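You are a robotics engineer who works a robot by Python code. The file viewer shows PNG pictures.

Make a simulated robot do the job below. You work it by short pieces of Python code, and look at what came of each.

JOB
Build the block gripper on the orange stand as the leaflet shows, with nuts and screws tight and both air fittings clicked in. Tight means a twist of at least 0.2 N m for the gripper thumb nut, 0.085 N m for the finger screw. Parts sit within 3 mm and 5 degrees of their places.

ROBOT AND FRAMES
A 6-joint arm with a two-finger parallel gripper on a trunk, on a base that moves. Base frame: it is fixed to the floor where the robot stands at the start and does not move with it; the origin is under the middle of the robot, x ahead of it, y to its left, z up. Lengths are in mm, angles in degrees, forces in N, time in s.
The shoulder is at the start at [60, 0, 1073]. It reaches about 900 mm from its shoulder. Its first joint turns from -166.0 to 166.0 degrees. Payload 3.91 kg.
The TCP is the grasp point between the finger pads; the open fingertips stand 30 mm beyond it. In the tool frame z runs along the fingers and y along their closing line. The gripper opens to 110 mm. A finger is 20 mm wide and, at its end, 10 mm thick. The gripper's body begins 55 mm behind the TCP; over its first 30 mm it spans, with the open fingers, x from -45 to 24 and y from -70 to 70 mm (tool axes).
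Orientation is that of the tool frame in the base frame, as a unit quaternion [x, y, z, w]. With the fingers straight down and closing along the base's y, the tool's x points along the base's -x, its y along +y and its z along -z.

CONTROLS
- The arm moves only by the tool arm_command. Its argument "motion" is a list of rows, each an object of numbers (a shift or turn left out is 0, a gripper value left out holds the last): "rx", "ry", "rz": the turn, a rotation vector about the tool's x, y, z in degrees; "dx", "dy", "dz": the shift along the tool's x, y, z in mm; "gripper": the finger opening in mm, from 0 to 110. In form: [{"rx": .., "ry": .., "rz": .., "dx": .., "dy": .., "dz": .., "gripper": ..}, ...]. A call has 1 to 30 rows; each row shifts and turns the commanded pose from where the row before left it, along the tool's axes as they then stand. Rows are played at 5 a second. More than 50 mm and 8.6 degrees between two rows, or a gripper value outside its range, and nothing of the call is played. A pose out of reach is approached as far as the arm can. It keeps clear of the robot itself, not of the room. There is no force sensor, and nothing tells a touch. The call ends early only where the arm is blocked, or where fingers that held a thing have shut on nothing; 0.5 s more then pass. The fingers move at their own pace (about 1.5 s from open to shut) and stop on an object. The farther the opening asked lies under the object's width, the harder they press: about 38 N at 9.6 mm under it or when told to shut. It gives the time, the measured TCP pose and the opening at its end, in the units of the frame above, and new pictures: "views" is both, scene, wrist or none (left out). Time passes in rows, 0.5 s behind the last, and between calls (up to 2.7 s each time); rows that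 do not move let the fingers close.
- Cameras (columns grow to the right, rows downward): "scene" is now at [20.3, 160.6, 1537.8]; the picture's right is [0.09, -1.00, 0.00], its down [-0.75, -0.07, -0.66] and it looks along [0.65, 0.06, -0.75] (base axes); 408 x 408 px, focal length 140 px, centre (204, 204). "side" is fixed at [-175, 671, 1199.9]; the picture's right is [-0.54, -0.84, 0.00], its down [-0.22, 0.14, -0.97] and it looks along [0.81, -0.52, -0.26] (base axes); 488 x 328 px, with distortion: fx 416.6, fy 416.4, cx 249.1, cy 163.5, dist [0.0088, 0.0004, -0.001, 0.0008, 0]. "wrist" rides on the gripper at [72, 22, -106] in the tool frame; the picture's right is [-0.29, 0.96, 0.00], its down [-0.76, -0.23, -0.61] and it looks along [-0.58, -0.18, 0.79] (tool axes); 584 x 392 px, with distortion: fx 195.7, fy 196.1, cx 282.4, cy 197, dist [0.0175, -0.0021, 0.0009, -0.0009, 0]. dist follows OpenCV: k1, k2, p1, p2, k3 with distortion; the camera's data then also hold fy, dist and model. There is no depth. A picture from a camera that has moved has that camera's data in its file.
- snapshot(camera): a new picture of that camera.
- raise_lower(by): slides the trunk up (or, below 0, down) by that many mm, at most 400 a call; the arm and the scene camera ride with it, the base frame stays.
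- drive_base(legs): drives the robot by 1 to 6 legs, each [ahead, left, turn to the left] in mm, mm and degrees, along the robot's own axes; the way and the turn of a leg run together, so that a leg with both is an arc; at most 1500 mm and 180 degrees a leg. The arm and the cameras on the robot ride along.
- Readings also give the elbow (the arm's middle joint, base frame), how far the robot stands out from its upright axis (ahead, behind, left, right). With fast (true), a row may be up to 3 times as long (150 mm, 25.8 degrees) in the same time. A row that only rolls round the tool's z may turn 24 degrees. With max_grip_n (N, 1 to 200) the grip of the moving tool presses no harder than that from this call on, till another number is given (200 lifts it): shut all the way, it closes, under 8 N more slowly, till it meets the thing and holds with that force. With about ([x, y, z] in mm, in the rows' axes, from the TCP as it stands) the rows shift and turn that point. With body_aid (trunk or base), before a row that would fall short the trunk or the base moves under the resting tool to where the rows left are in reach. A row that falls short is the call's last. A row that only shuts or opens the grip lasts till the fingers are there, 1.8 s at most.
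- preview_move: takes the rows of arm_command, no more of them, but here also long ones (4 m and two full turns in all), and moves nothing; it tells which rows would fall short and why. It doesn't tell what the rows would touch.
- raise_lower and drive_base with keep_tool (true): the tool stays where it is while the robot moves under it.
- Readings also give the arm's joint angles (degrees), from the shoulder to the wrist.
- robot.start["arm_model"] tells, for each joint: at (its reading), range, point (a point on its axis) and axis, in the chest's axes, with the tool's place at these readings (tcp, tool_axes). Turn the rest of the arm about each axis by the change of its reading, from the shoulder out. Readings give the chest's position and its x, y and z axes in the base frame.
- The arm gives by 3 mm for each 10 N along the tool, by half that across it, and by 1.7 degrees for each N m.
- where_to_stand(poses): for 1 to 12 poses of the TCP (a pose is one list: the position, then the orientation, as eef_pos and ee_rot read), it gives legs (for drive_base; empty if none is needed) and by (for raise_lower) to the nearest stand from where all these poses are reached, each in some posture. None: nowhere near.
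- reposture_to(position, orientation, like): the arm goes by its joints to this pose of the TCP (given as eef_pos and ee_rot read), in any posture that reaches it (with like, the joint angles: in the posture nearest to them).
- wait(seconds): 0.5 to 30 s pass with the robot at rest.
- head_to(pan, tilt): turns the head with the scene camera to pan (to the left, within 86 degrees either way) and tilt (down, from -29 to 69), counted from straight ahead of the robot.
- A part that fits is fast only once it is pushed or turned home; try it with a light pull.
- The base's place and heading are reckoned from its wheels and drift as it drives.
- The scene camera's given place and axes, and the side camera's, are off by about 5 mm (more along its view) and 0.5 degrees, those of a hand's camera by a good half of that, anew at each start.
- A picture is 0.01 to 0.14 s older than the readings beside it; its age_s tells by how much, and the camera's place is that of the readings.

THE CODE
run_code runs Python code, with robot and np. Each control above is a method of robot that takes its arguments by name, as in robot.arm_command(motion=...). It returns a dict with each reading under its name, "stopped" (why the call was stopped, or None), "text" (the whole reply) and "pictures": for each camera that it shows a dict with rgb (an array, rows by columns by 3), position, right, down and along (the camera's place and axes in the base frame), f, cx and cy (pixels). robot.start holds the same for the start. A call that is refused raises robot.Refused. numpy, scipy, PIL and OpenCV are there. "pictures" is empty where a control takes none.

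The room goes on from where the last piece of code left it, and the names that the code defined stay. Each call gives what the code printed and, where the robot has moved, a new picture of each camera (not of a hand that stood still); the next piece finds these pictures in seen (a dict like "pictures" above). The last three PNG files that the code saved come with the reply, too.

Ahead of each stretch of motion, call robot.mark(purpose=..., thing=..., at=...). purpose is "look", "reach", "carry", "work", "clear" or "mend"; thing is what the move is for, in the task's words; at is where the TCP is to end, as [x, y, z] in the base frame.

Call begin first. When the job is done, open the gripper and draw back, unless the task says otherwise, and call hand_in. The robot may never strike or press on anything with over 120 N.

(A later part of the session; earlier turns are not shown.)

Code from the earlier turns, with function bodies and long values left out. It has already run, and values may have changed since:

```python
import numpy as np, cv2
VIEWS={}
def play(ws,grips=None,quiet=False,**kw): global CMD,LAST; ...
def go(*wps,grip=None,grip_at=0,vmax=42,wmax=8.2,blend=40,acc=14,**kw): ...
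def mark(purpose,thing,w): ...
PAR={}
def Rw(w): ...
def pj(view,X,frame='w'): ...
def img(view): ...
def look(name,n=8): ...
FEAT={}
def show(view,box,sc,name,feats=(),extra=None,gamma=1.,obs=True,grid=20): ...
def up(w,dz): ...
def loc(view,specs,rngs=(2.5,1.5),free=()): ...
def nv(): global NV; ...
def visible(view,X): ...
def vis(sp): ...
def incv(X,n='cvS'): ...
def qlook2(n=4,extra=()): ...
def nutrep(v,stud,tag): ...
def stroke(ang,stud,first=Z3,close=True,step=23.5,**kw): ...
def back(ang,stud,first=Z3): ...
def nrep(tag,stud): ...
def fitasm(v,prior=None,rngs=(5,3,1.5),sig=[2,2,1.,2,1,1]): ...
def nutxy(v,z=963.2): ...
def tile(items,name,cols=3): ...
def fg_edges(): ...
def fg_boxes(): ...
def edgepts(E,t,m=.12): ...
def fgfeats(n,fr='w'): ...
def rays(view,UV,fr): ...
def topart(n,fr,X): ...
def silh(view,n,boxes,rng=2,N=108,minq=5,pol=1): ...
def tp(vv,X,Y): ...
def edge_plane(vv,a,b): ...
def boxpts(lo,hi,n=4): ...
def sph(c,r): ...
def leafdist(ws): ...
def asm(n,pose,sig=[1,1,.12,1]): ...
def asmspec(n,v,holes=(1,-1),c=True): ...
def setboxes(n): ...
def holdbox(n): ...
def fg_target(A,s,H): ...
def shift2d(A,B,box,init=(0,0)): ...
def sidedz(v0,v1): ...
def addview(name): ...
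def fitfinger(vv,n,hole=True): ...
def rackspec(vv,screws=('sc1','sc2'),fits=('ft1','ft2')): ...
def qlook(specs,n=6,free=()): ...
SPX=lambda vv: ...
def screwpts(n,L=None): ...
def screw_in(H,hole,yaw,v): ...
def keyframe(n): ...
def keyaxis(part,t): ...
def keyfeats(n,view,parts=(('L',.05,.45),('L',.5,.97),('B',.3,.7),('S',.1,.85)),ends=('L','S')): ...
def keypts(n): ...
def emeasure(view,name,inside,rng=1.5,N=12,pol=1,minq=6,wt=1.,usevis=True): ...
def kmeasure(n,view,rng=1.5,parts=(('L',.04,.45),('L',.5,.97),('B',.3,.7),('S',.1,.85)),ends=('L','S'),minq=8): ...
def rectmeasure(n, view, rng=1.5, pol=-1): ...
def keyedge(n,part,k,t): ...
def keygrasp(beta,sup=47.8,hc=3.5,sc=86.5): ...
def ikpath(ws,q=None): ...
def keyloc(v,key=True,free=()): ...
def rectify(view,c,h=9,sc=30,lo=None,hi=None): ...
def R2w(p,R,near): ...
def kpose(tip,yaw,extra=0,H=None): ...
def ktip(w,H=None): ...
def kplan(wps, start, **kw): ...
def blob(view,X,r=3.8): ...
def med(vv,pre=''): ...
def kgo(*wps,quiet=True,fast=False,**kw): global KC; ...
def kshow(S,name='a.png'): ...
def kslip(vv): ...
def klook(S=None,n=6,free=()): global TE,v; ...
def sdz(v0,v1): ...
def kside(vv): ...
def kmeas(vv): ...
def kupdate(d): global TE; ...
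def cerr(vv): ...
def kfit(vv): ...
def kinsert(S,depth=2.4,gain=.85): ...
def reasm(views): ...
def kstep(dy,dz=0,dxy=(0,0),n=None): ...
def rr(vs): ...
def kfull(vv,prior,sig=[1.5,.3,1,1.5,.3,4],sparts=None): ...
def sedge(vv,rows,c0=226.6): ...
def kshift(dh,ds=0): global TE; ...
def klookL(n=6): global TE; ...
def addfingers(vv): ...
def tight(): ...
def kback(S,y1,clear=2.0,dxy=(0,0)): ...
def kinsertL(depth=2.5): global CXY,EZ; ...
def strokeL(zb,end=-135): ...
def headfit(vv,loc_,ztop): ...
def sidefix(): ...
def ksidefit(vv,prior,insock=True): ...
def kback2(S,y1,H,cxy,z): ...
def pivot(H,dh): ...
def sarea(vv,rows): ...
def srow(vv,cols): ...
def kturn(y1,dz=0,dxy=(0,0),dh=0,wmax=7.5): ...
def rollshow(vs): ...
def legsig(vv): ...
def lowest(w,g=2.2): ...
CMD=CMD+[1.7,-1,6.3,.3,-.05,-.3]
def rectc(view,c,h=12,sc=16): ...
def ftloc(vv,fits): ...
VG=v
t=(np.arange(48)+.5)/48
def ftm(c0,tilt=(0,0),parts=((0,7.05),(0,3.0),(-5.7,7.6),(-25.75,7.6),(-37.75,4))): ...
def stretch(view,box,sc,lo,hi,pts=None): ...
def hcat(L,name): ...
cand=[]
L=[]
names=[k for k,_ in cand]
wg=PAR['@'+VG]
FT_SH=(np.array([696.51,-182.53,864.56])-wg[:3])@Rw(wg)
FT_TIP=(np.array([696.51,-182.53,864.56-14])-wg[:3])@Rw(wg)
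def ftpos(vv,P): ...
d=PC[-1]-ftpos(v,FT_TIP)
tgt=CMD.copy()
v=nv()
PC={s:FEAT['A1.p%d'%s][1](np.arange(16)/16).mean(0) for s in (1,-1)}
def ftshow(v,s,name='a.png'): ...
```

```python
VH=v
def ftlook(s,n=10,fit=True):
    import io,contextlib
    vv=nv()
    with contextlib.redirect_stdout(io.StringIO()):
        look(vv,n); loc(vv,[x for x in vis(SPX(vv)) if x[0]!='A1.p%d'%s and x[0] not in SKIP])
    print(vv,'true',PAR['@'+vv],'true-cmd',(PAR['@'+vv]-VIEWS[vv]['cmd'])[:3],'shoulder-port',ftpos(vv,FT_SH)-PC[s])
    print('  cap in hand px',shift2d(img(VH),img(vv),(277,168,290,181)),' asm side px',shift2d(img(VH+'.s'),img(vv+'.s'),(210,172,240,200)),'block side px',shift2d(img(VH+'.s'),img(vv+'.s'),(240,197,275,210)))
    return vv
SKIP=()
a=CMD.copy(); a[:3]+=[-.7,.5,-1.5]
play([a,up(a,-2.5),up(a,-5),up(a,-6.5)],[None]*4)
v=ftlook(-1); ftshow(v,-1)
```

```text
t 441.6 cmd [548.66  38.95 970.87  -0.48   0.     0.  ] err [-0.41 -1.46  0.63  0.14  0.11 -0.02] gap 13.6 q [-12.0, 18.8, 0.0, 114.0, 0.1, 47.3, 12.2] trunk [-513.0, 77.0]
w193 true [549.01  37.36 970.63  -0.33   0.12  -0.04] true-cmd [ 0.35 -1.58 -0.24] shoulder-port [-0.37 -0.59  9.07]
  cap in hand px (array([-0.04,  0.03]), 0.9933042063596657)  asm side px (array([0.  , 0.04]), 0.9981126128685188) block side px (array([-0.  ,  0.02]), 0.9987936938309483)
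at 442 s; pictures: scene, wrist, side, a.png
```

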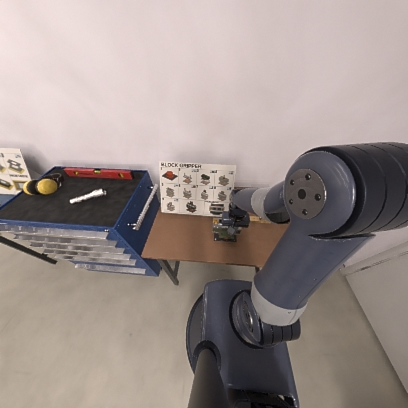

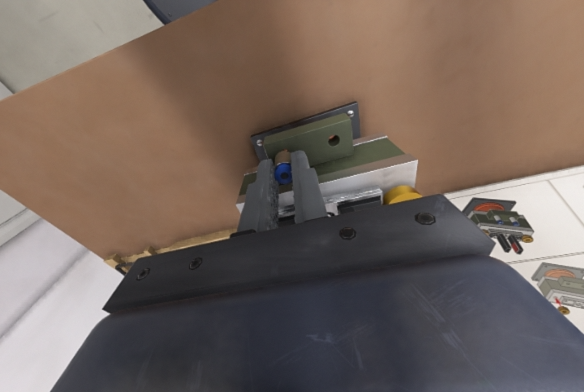

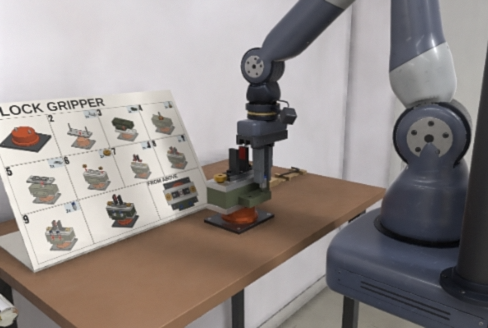

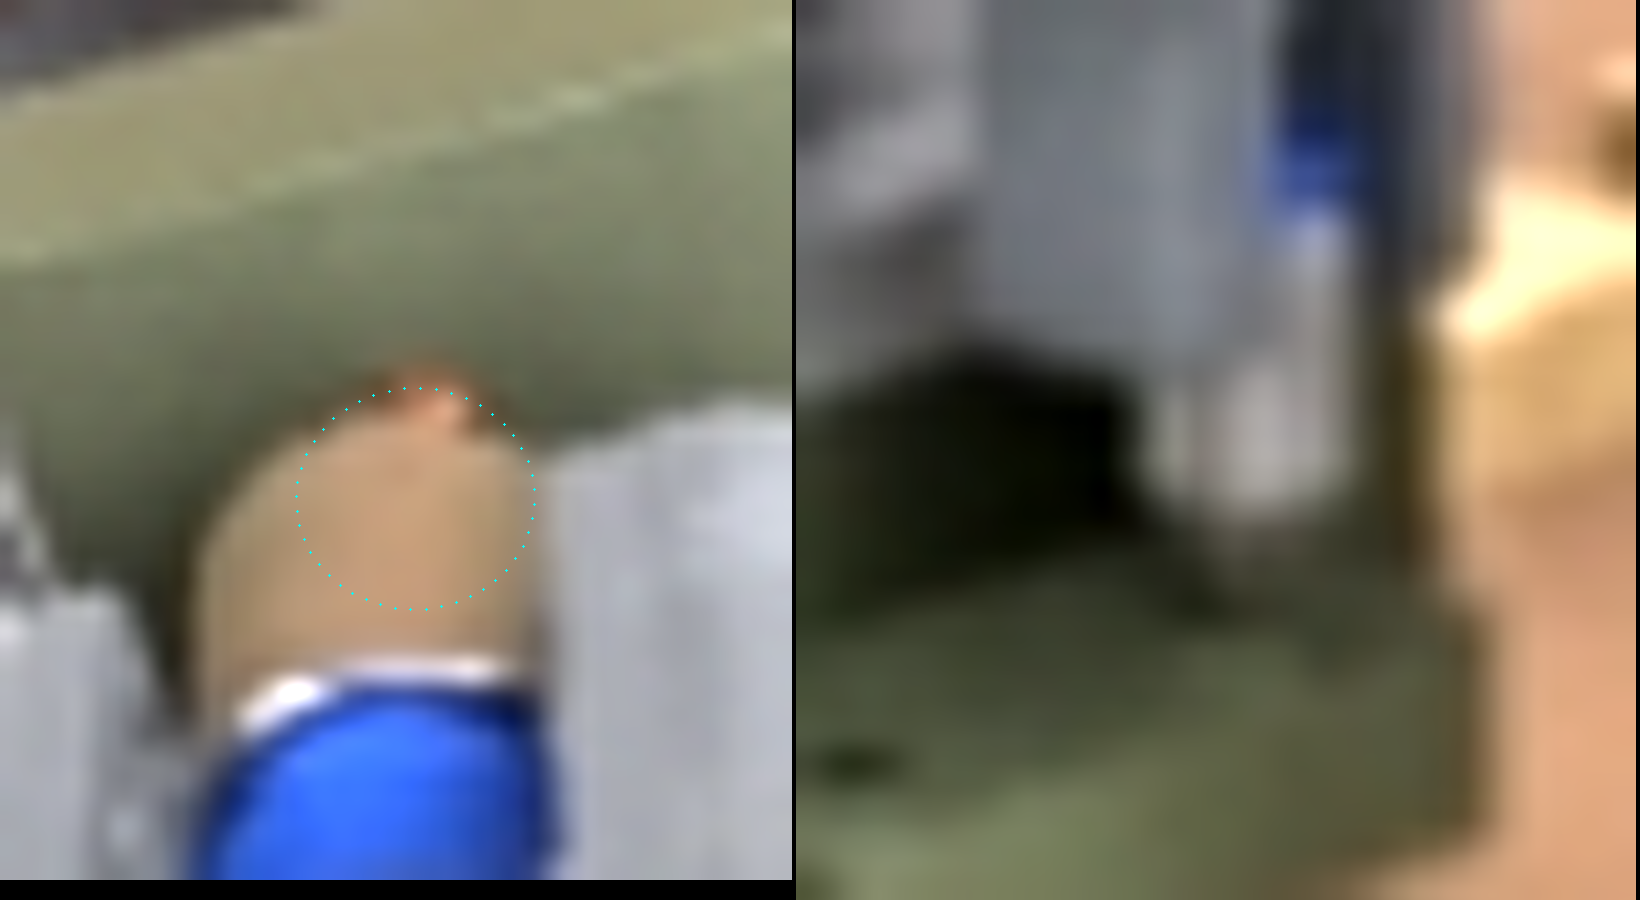

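```python
mark('work','air fitting',[PC[-1][0],PC[-1][1],961.5])
a=CMD.copy(); a[:3]+=[.15,.5,-2]
play([a,up(a,-2.5),up(a,-5)],[None]*3)
v=ftlook(-1); ftshow(v,-1)
```

```text
t 442.6 cmd [548.81  39.45 963.87  -0.48   0.     0.  ] err [-0.24 -2.27  1.63  0.14  0.1  -0.13] gap 13.6 q [-12.0, 19.5, 0.0, 114.4, 0.1, 46.1, 12.3] trunk [-513.0, 77.0]
w194 true [549.28  37.23 964.87  -0.31   0.02  -0.05] true-cmd [ 0.47 -2.21  1.  ] shoulder-port [-0.03 -0.71  3.3 ]
  cap in hand px (array([0.02, 0.08]), 0.9915221996933298)  asm side px (array([-0.02,  0.04]), 0.9962381443640392) block side px (array([0.01, 0.05]), 0.9981161364823354)
at 443 s; pictures: scene, wrist, side, a.png
```

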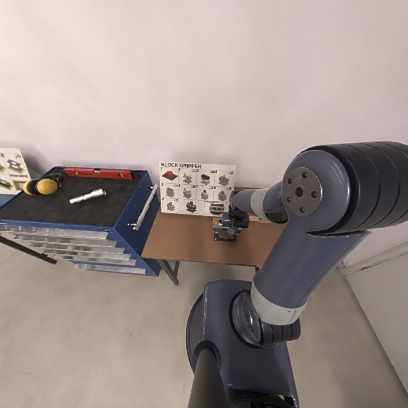

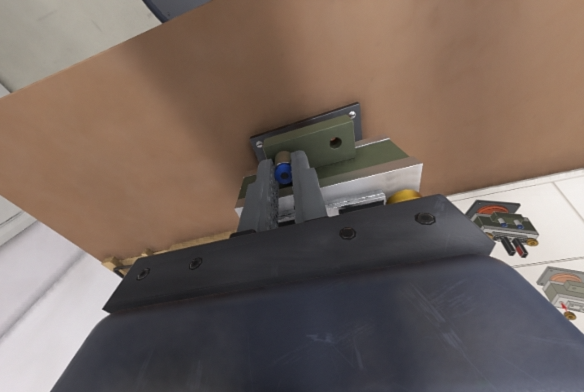

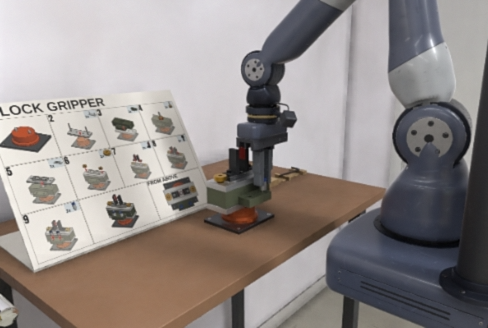

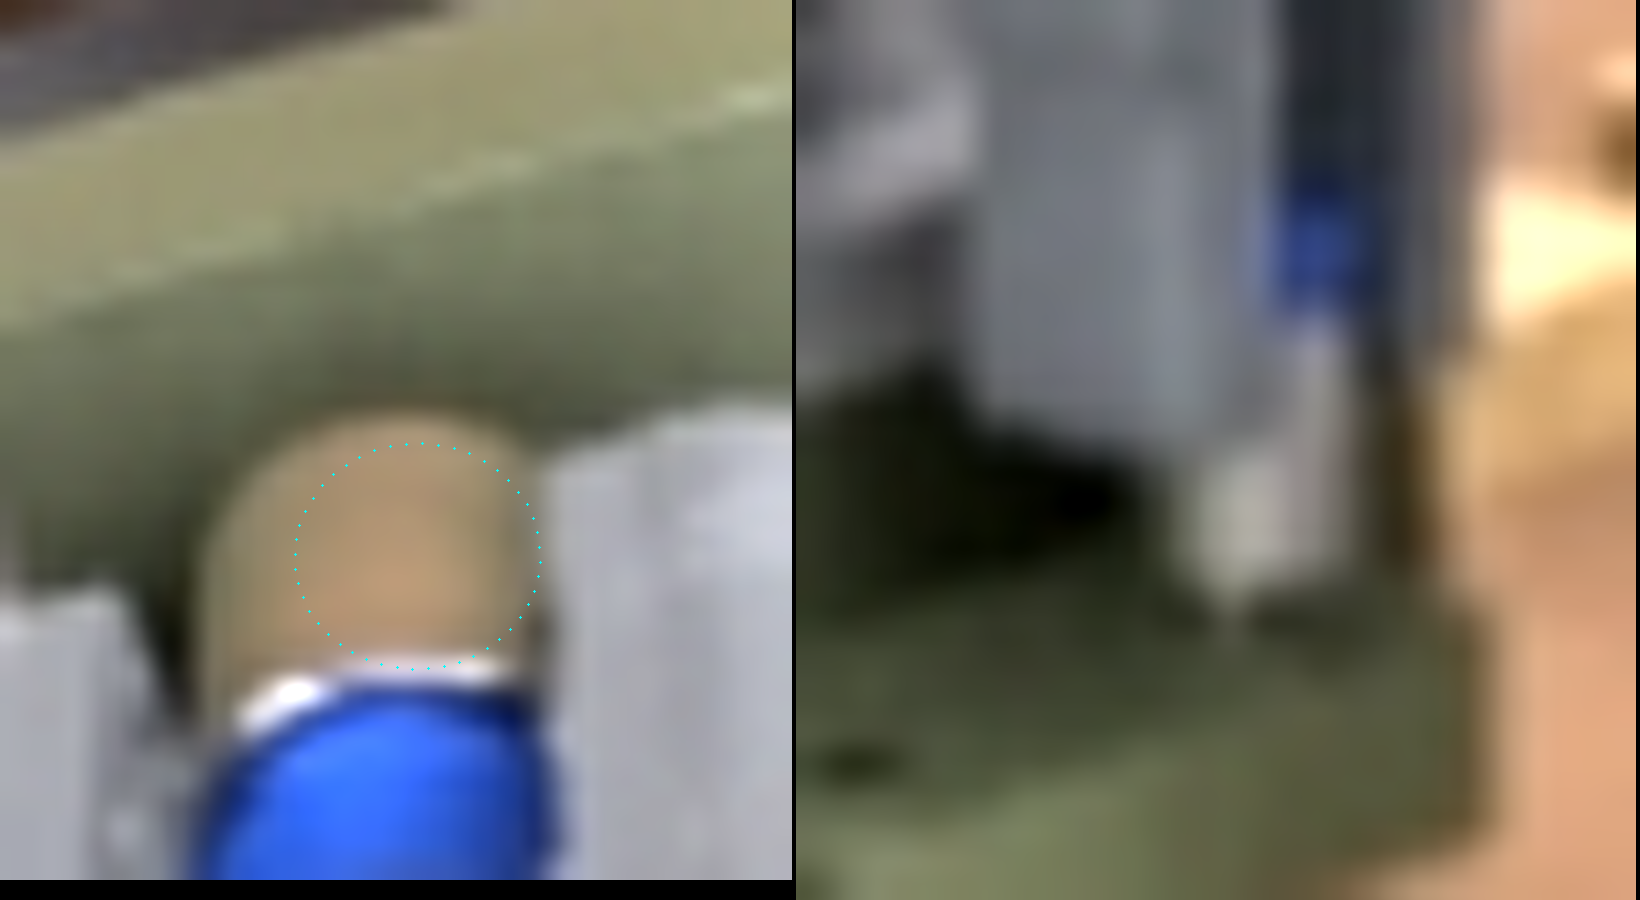

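```python
a=CMD.copy(); a[:3]+=[0,.2,-1.8]
play([a,up(a,-1.7)],[None]*2)
v=ftlook(-1); ftshow(v,-1)
```

```text
t 443.3 cmd [548.81  39.65 960.37  -0.48   0.     0.  ] err [ 0.23 -2.31  2.23  0.14  0.    0.  ] gap 13.6 q [-12.2, 20.1, 0.0, 114.6, 0.0, 45.3, 12.6] trunk [-513.0, 77.0]
w195 true [549.12  37.96 961.18  -0.41  -0.06   0.04] true-cmd [ 0.3  -1.68  0.81] shoulder-port [-0.14 -0.05 -0.39]
  cap in hand px (array([-0.02,  0.08]), 0.9938106360178237)  asm side px (array([-0.  ,  0.04]), 0.9947116713569651) block side px (array([-0.02,  0.09]), 0.9977956237873511)
at 443 s; pictures: scene, wrist, side, a.png
```

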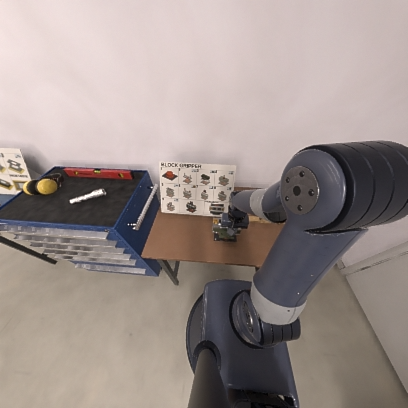

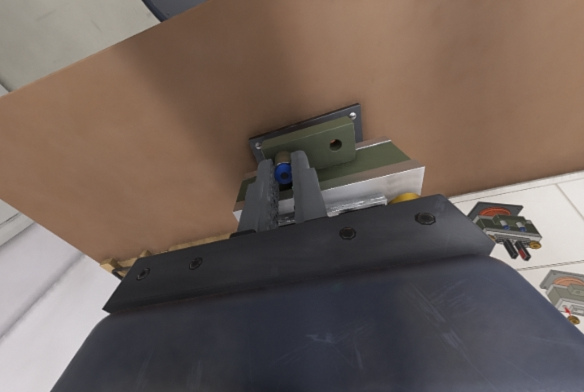

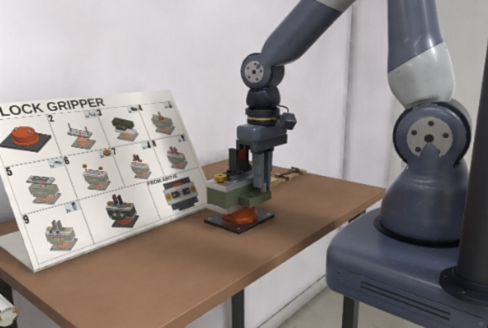

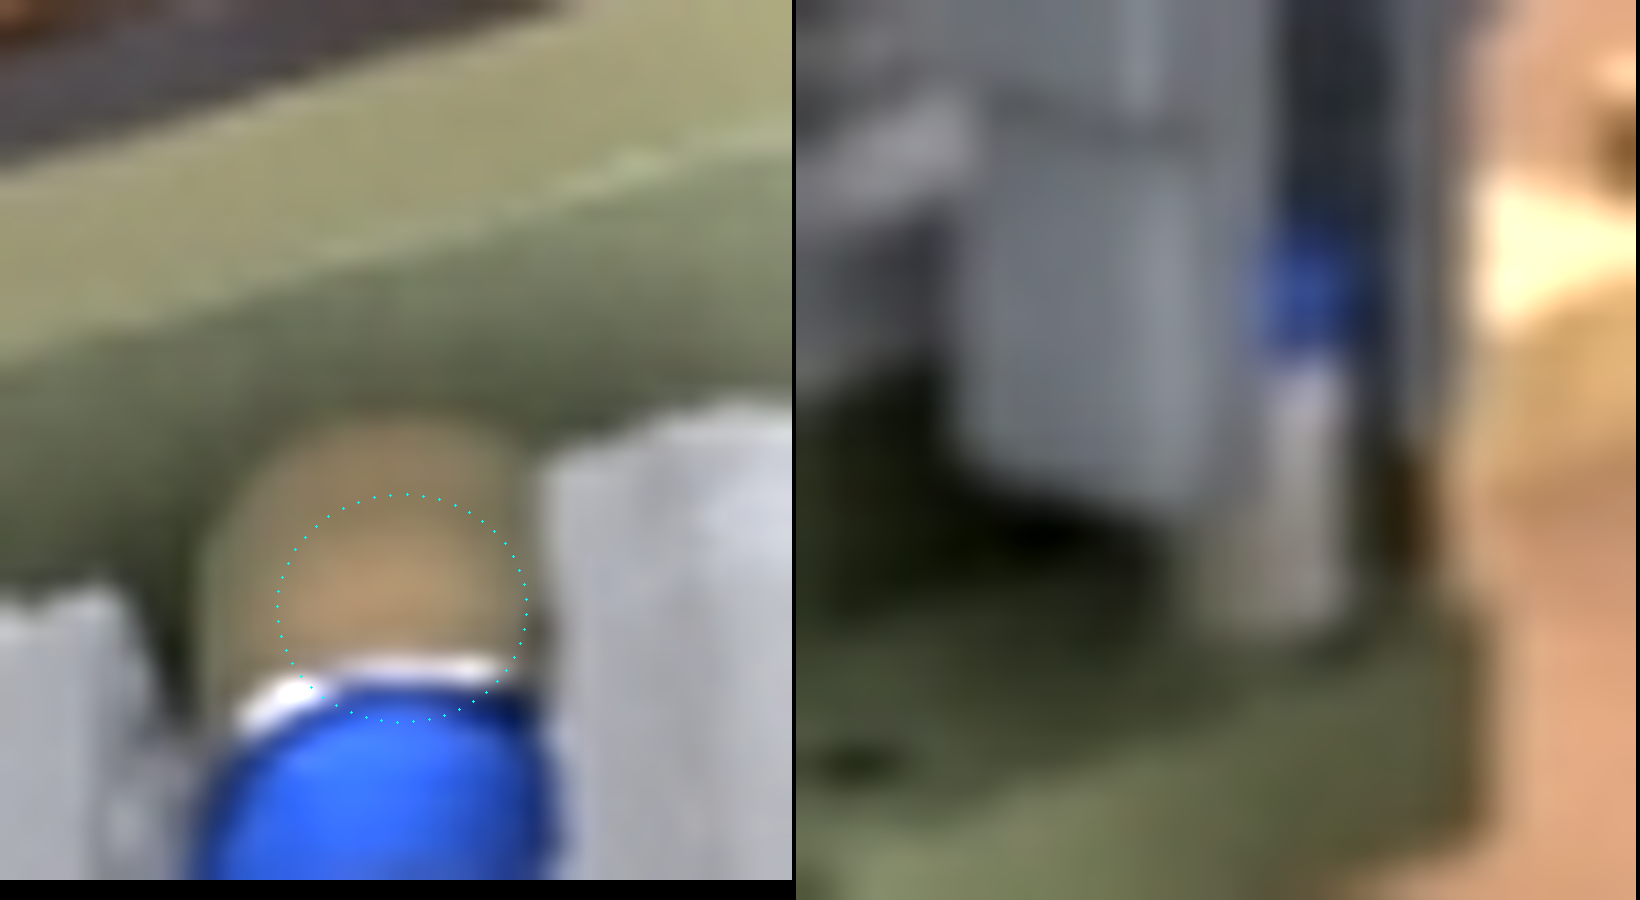

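```python
play([up(CMD,-1.8),up(CMD,-3.5)],[None]*2)
v=ftlook(-1); ftshow(v,-1)
print('block in wrist vs w195',shift2d(img('w195'),img(v),(315,115,362,170)),'stand',shift2d(img('w195'),img(v),(335,98,368,119)))
```

```text
t 443.9 cmd [548.81  39.65 956.87  -0.48   0.     0.  ] err [ 0.15 -1.23  5.13  0.14  0.02  0.11] gap 13.5 q [-12.2, 20.4, 0.0, 114.5, -0.1, 45.1, 12.6] trunk [-513.0, 77.0]
w196 true [549.89  37.81 960.    -0.34  -0.03   0.13] true-cmd [ 1.07 -1.84  3.13] shoulder-port [ 0.61 -0.27 -1.56]
  cap in hand px (array([-0.19,  0.09]), 0.9908433204298337)  asm side px (array([-0.01,  0.05]), 0.9943764021448429) block side px (array([-0.01,  0.08]), 0.9975217214894068)
block in wrist vs w195 (array([ 0.64, -0.34]), 0.9824865031503112) stand (array([ 0.59, -0.43]), 0.9797438674951694)
at 444 s; pictures: scene, wrist, side, a.png
```

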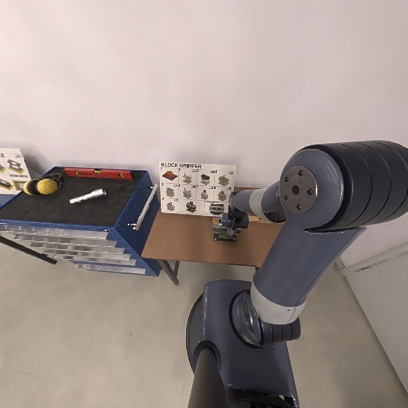

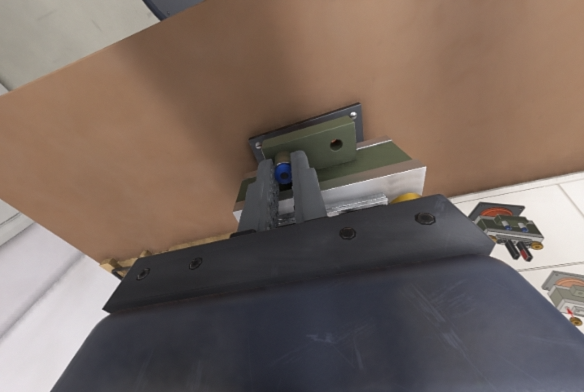

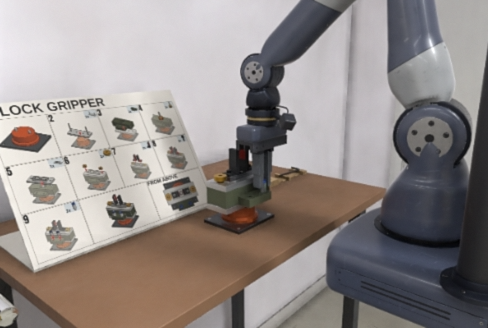

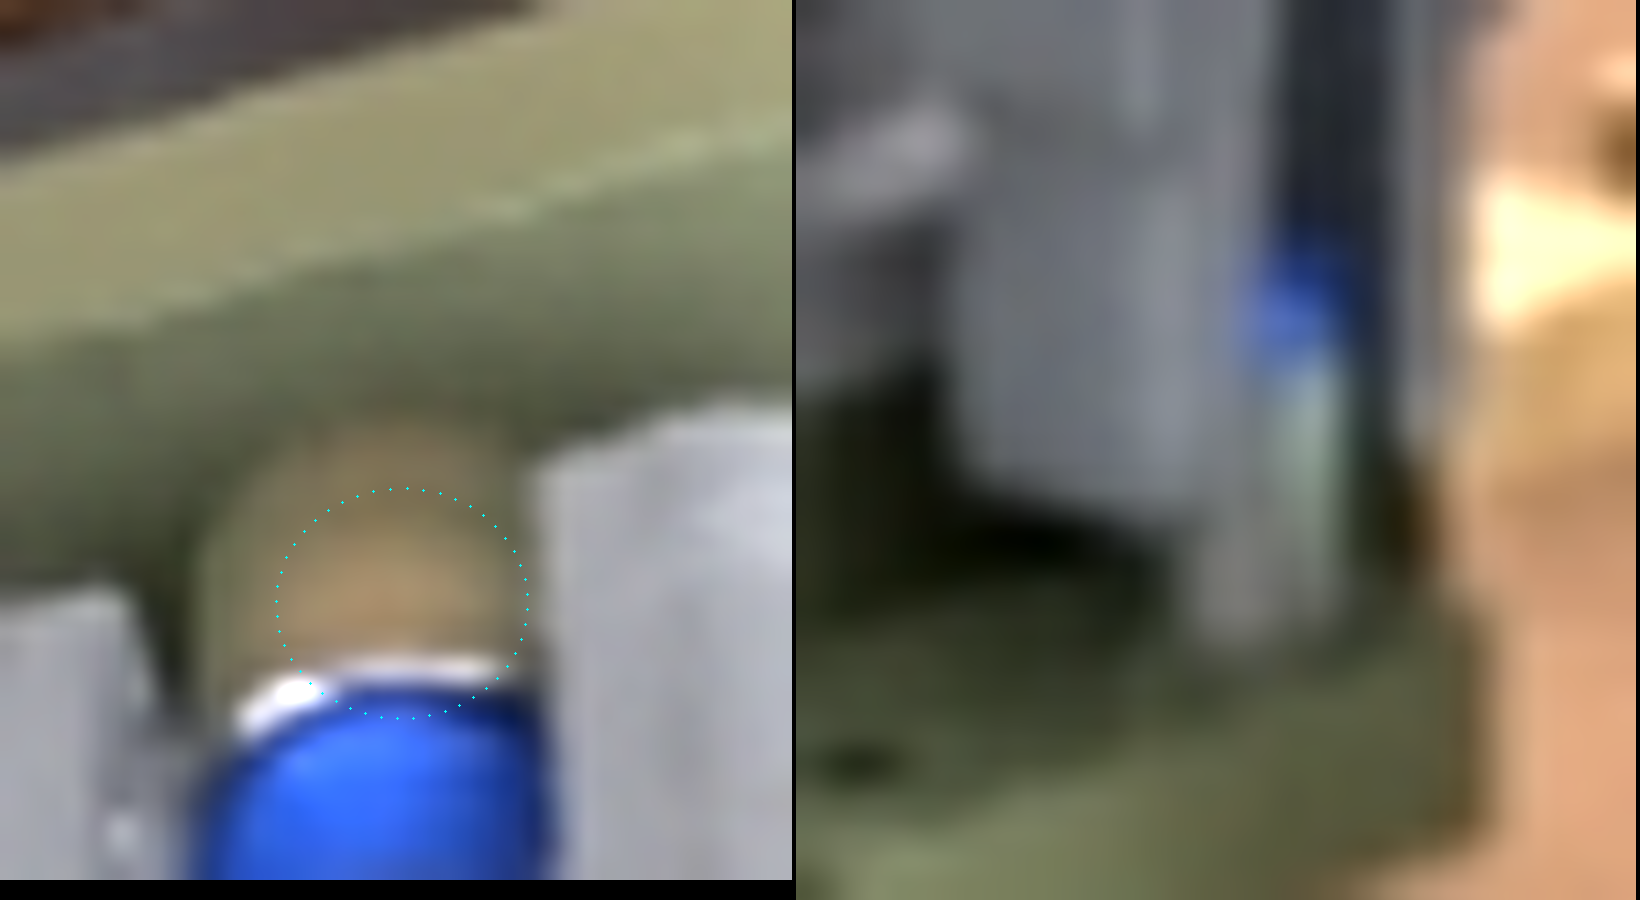

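```python
a=CMD.copy(); a[:3]+=[-.2,0,-1.3]
play([a,up(a,-1.2)],[None]*2)
v=ftlook(-1); ftshow(v,-1)
print('block in wrist vs w196',shift2d(img('w196'),img(v),(315,115,362,170)),'stand',shift2d(img('w196'),img(v),(335,98,368,119)))
for k in ['w194','w195','w196']: print(k,'->',v,'hand side px',shift2d(img(k+'.s'),img(v+'.s'),(236,105,298,142)))
```

```text
t 444.4 cmd [548.61  39.65 954.37  -0.48   0.     0.  ] err [ 0.23 -1.3   7.63 -0.09 -0.11  0.02] gap 13.5 q [-12.2, 20.4, 0.0, 114.5, -0.1, 45.1, 12.6] trunk [-513.0, 77.0]
w197 true [549.86  37.8  959.97  -0.42  -0.08   0.11] true-cmd [ 1.25 -1.84  5.6 ] shoulder-port [ 0.63 -0.26 -1.6 ]
  cap in hand px (array([-0.21,  0.13]), 0.989399886403886)  asm side px (array([-0.03,  0.05]), 0.9940501813954562) block side px (array([-0.03,  0.07]), 0.9975321763135258)
block in wrist vs w196 (array([-0.05, -0.12]), 0.992299370775176) stand (array([-0.02, -0.1 ]), 0.9931931572168549)
w194 -> w197 hand side px (array([-0.45,  2.56]), 0.9959450338138941)
w195 -> w197 hand side px (array([-0.18,  0.44]), 0.9968481832625402)
w196 -> w197 hand side px (array([0.09, 0.03]), 0.9993735804268278)
at 444 s; pictures: scene, wrist, side, a.png
```

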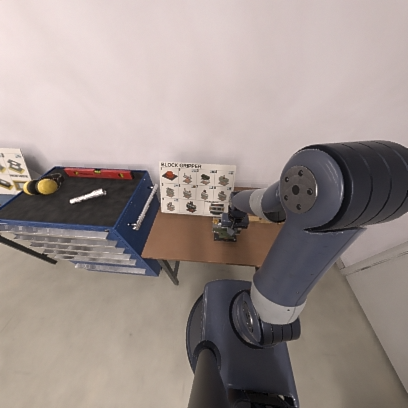

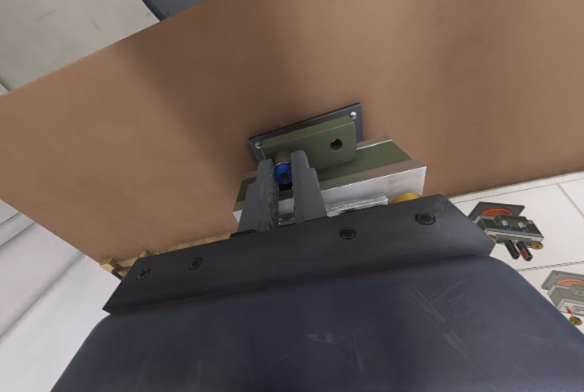

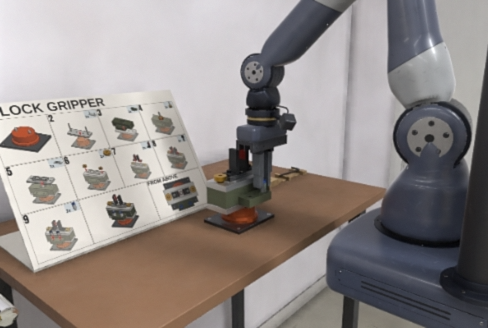

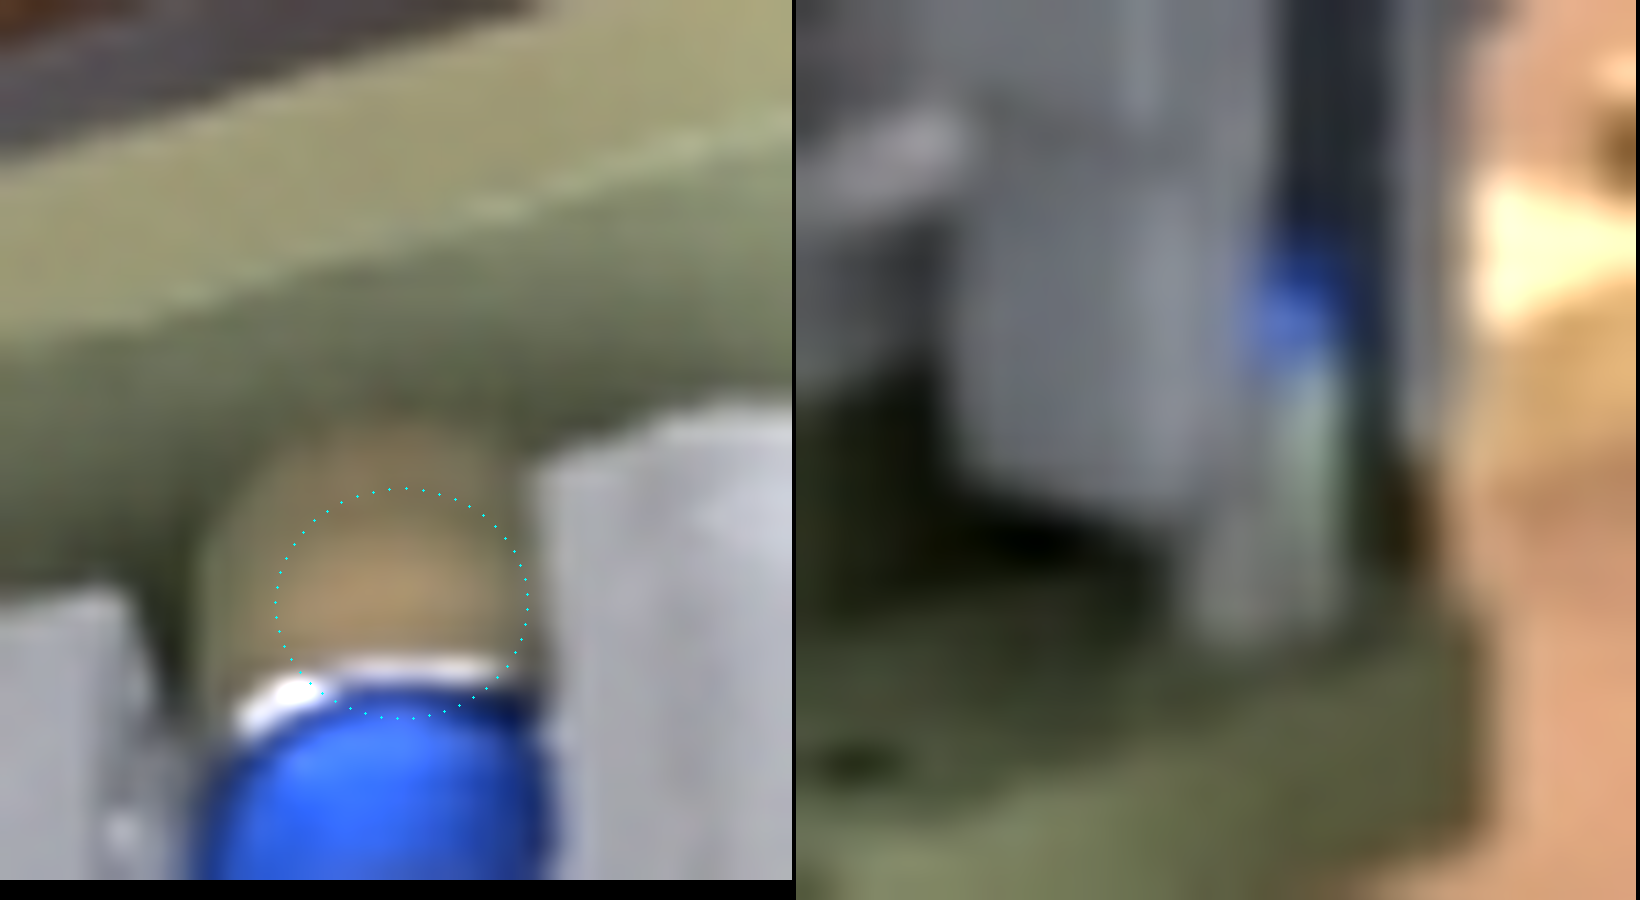

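```python
a=CMD.copy(); a[:2]+=[.5,0]
play([up(a,3),up(a,6),up(a,7.6),up(a,8.6)],[None]*4)
v=ftlook(-1); ftshow(v,-1)
print('block in wrist vs w196',shift2d(img('w196'),img(v),(315,115,362,170)),'stand',shift2d(img('w196'),img(v),(335,98,368,119)))
for k in ['w196']: print(k,'->',v,'hand side px',shift2d(img(k+'.s'),img(v+'.s'),(236,105,298,142)))
```

```text
t 445.3 cmd [549.11  39.65 962.97  -0.48   0.     0.  ] err [-0.15 -1.23 -0.97  0.02  0.02  0.11] gap 13.5 q [-12.2, 20.2, 0.0, 114.6, -0.1, 45.2, 12.6] trunk [-513.0, 77.0]
w198 true [549.94  37.84 960.01  -0.39  -0.01   0.14] true-cmd [ 0.82 -1.8  -2.96] shoulder-port [ 0.65 -0.24 -1.56]
  cap in hand px (array([-0.18,  0.11]), 0.9905472190338095)  asm side px (array([0.09, 0.07]), 0.9899697595690289) block side px (array([0.11, 0.03]), 0.9906625044811567)
block in wrist vs w196 (array([-0.06, -0.04]), 0.993998864520612) stand (array([-0.04, -0.03]), 0.9970131758359587)
w196 -> w198 hand side px (array([ 0.01, -0.05]), 0.9995624675679896)
at 445 s; pictures: scene, wrist, side, a.png
```

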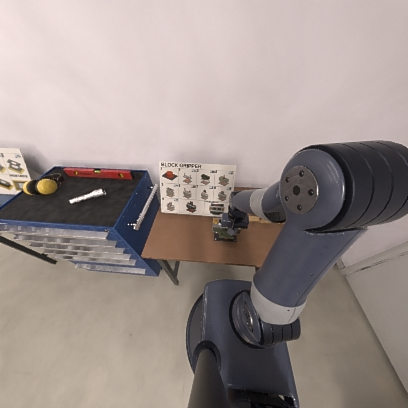

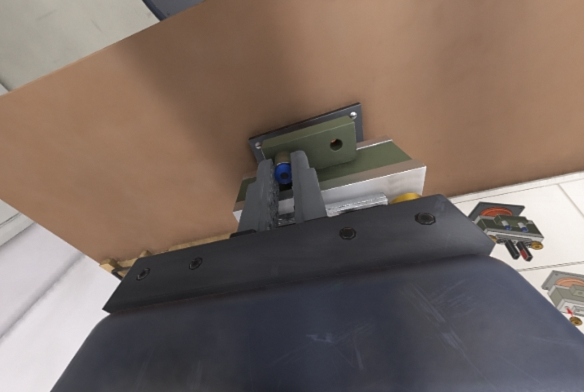

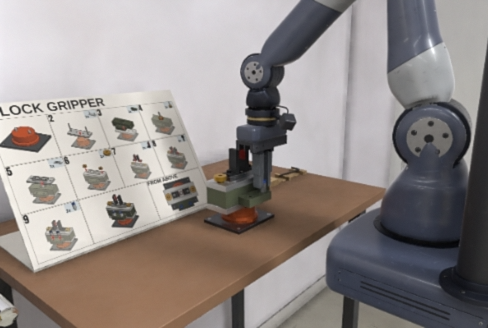

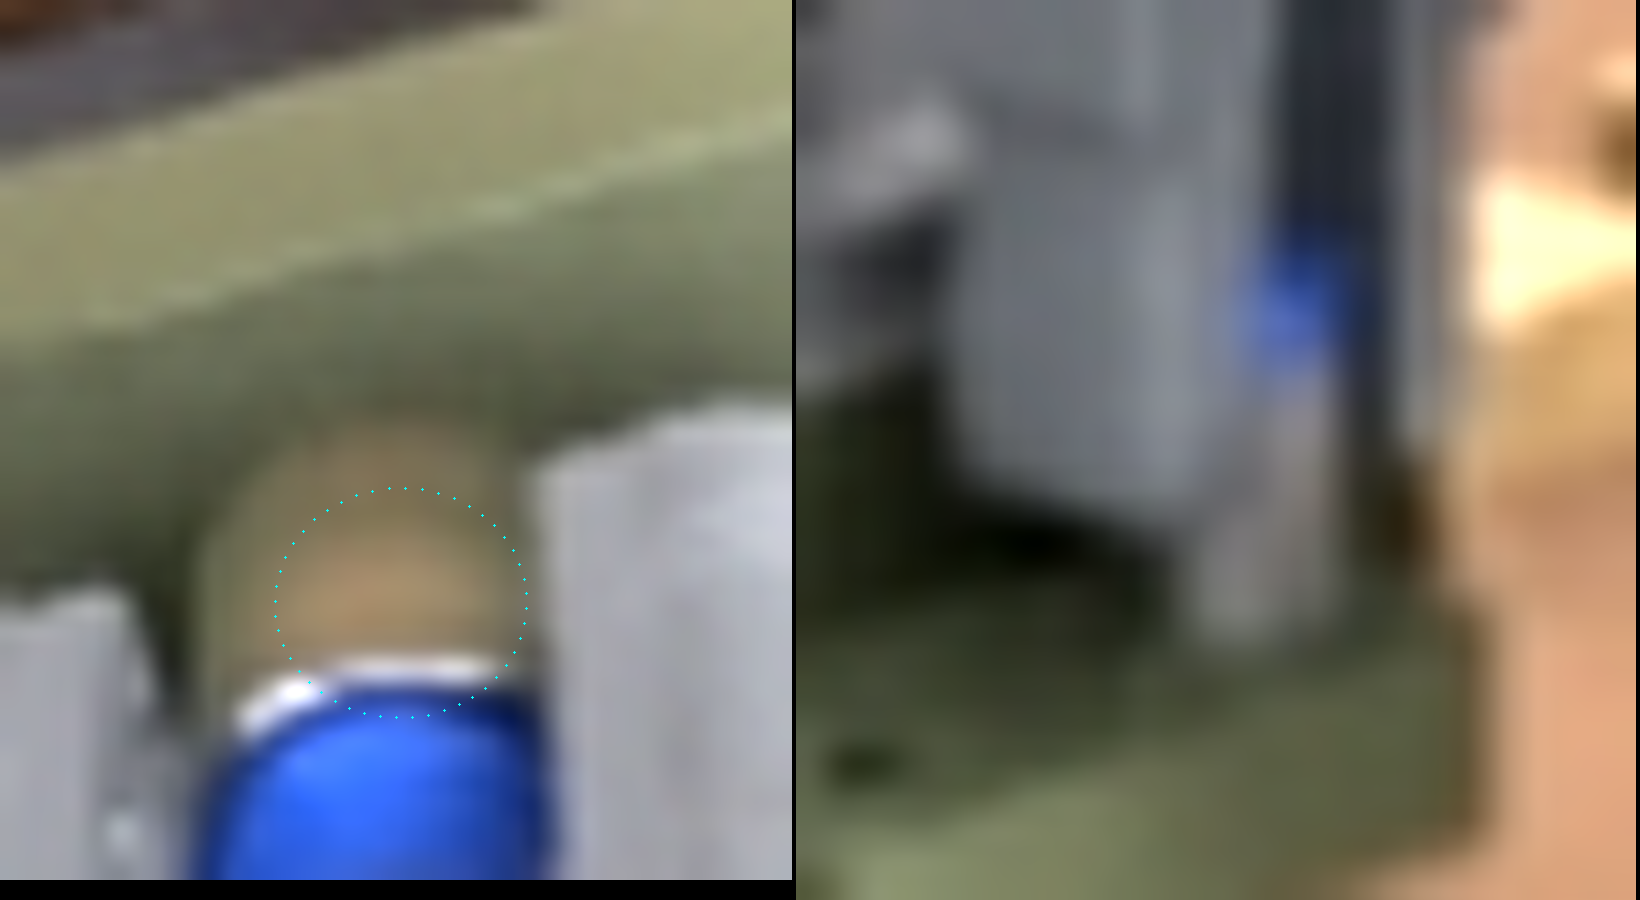

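```python
play([up(CMD,1.5)],[None])
v=ftlook(-1)
print('block in wrist vs w196',shift2d(img('w196'),img(v),(315,115,362,170)),'stand',shift2d(img('w196'),img(v),(335,98,368,119)))
for k in ['w196']: print(k,'->',v,'hand side px',shift2d(img(k+'.s'),img(v+'.s'),(236,105,298,142)))
```

```text
t 445.9 cmd [549.11  39.65 964.47  -0.48   0.     0.  ] err [-0.33 -2.12  1.13  0.02  0.11 -0.02] gap 13.5 q [-12.2, 19.8, 0.0, 114.4, 0.1, 45.9, 12.4] trunk [-513.0, 77.0]
w199 true [549.33  38.24 963.8   -0.38   0.03   0.04] true-cmd [ 0.22 -1.41 -0.67] shoulder-port [0.02 0.22 2.23]
  cap in hand px (array([-0.21,  0.04]), 0.9928209476370667)  asm side px (array([-0.03,  0.06]), 0.9950196474727113) block side px (array([0.  , 0.05]), 0.9979445145972402)
block in wrist vs w196 (array([-1.67, -0.66]), 0.9542120459110156) stand (array([-1.53, -0.17]), 0.9839010577203152)
w196 -> w199 hand side px (array([ 0.18, -1.9 ]), 0.9964984404776281)
at 446 s; pictures: scene, wrist, side
```

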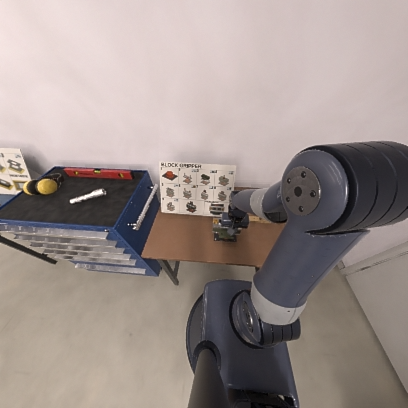

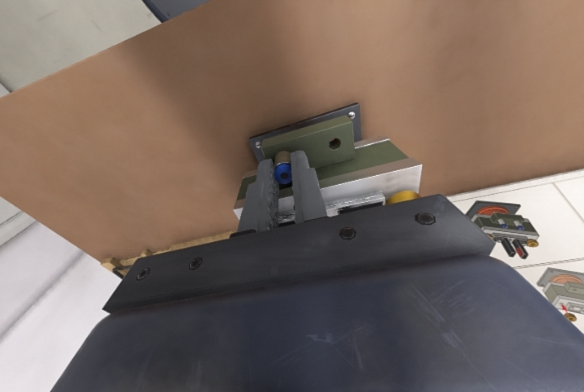

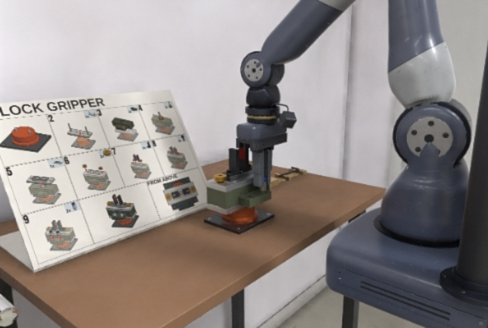

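```python
mark('mend','air fitting',[549.9,37.8,960])
a=CMD.copy(); a[2]=979.5
go(a,acc=4)
v=ftlook(-1); ftshow(v,-1)
```

```text
t 446.8 cmd [549.11  39.65 979.5   -0.48   0.     0.  ] err [ 0.4  -1.83 -0.3   0.14  0.32 -0.17] gap 13.5 q [-12.1, 18.0, 0.0, 113.3, 0.2, 48.9, 12.3] trunk [-513.0, 77.0]
w200 true [550.26  38.14 977.83  -0.42   0.16  -0.12] true-cmd [ 1.14 -1.5  -1.67] shoulder-port [ 0.85  0.25 16.26]
  cap in hand px (array([-0.24,  0.07]), 0.9928529585420789)  asm side px (array([0.02, 0.01]), 0.9986757855383768) block side px (array([ 0.02, -0.02]), 0.998713198129352)
at 447 s; pictures: scene, wrist, side, a.png
```

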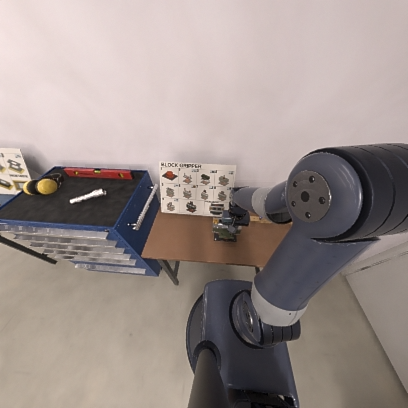

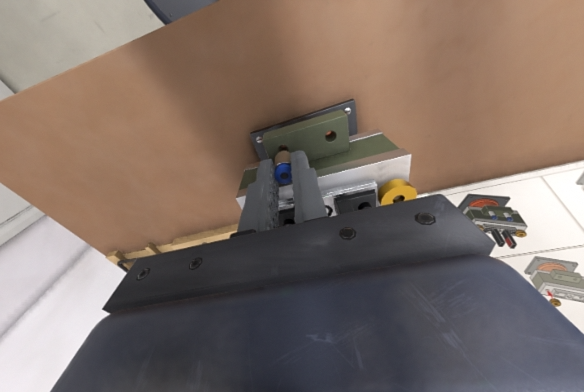

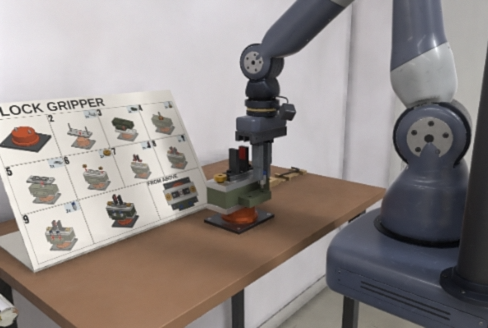

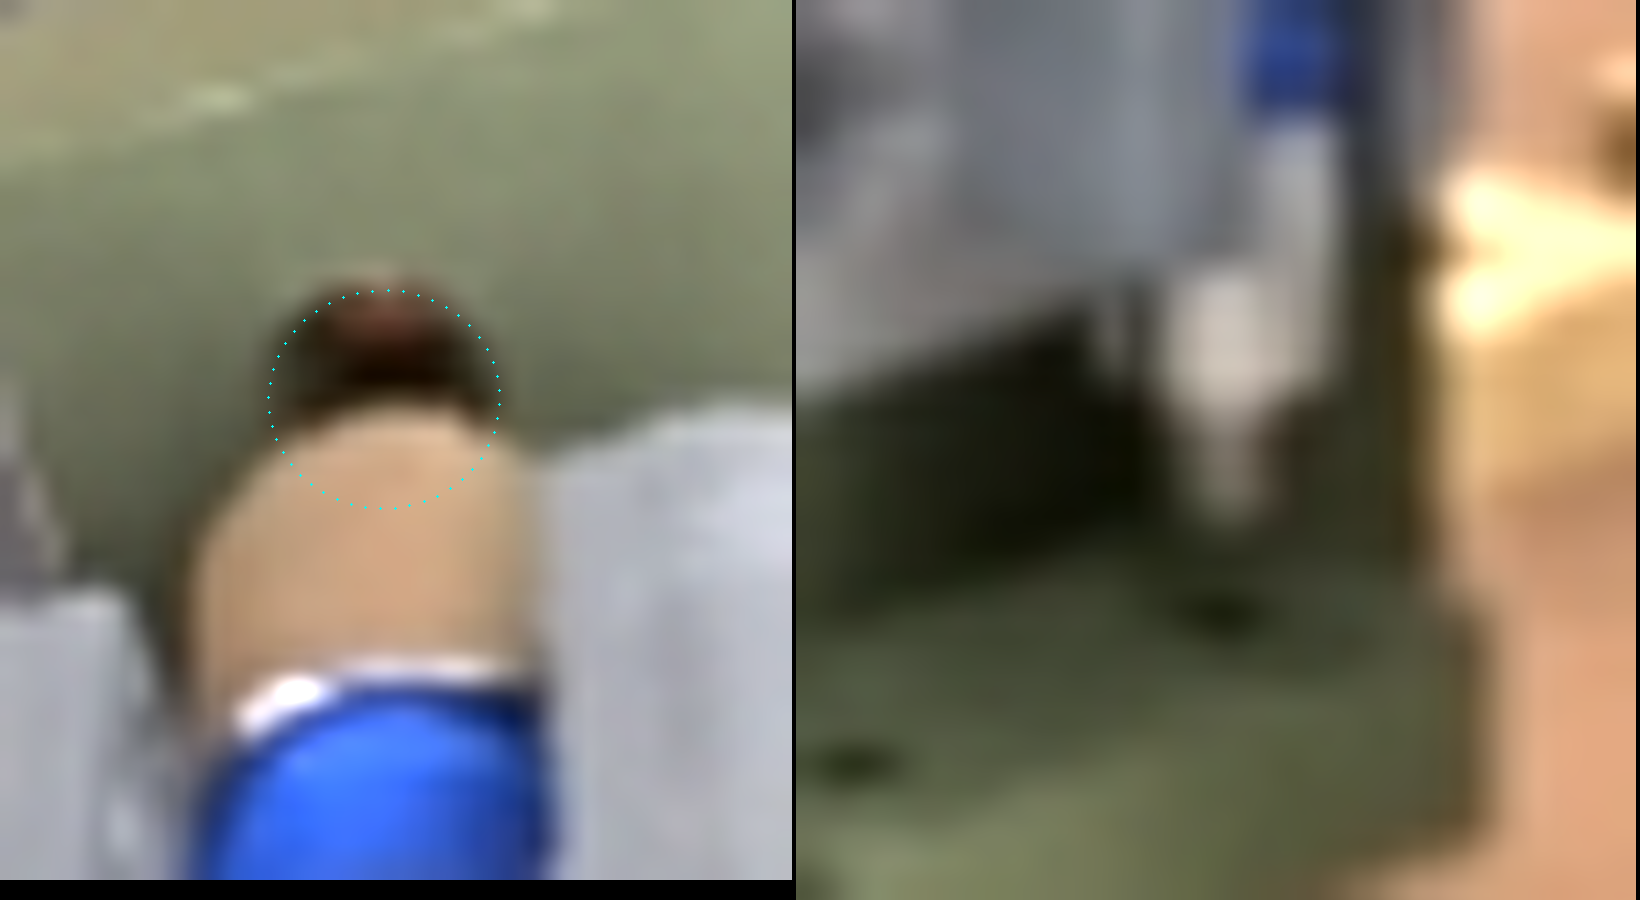

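```python
for d in ([-.3,0,-1],[-.2,0,-1],[0,0,-1]):
    a=CMD.copy(); a[:3]+=d; v0=v
    play([a],[None]); v=ftlook(-1)
    print('   hand side px',shift2d(img(v0+'.s'),img(v+'.s'),(236,100,298,137)))
ftshow(v,-1)
```

```text
t 447.1 cmd [548.81  39.65 978.5   -0.48   0.     0.  ] err [ 0.82 -1.76  0.6   0.14  0.34 -0.05] gap 13.5 q [-12.1, 18.0, 0.0, 113.3, 0.1, 48.8, 12.4] trunk [-513.0, 77.0]
w201 true [550.41  38.11 977.78  -0.42   0.13  -0.08] true-cmd [ 1.6  -1.53 -0.72] shoulder-port [ 1.02  0.19 16.21]
  cap in hand px (array([-0.24,  0.07]), 0.9918098488884701)  asm side px (array([-0.01, -0.  ]), 0.9989877750332288) block side px (array([ 0.03, -0.03]), 0.9986553399926218)
   hand side px (array([-0.05,  0.03]), 0.9994793486719071)
t 447.8 cmd [548.61  39.65 977.5   -0.48   0.     0.  ] err [ 0.91 -2.77  0.8   0.14  0.23 -0.03] gap 13.5 q [-12.1, 17.8, 0.0, 113.5, 0.1, 48.8, 12.4] trunk [-513.0, 77.0]
w202 true [549.59  37.95 977.86  -0.4    0.06  -0.06] true-cmd [ 0.97 -1.7   0.36] shoulder-port [ 0.25  0.01 16.3 ]
  cap in hand px (array([-0.23,  0.06]), 0.9939898713220439)  asm side px (array([0.03, 0.01]), 0.998655303818568) block side px (array([ 0.01, -0.02]), 0.9986530539798534)
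   hand side px (array([ 0.47, -0.05]), 0.9979147358584034)
t 448.2 cmd [548.61  39.65 976.5   -0.48   0.     0.  ] err [ 0.5  -0.12  0.7   0.14  0.34 -0.05] gap 13.5 q [-12.1, 18.1, 0.0, 113.5, 0.1, 48.6, 12.3] trunk [-513.0, 77.0]
w203 true [549.85  37.67 976.78  -0.36   0.12  -0.04] true-cmd [ 1.23 -1.97  0.28] shoulder-port [ 0.47 -0.28 15.21]
  cap in hand px (array([-0.21,  0.07]), 0.9945414866440349)  asm side px (array([-0.01, -0.  ]), 0.9990329929790293) block side px (array([ 0.02, -0.03]), 0.9988866312989897)
   hand side px (array([-0.08,  0.64]), 0.9969791695493379)
at 448 s; pictures: scene, wrist, side, a.png
```

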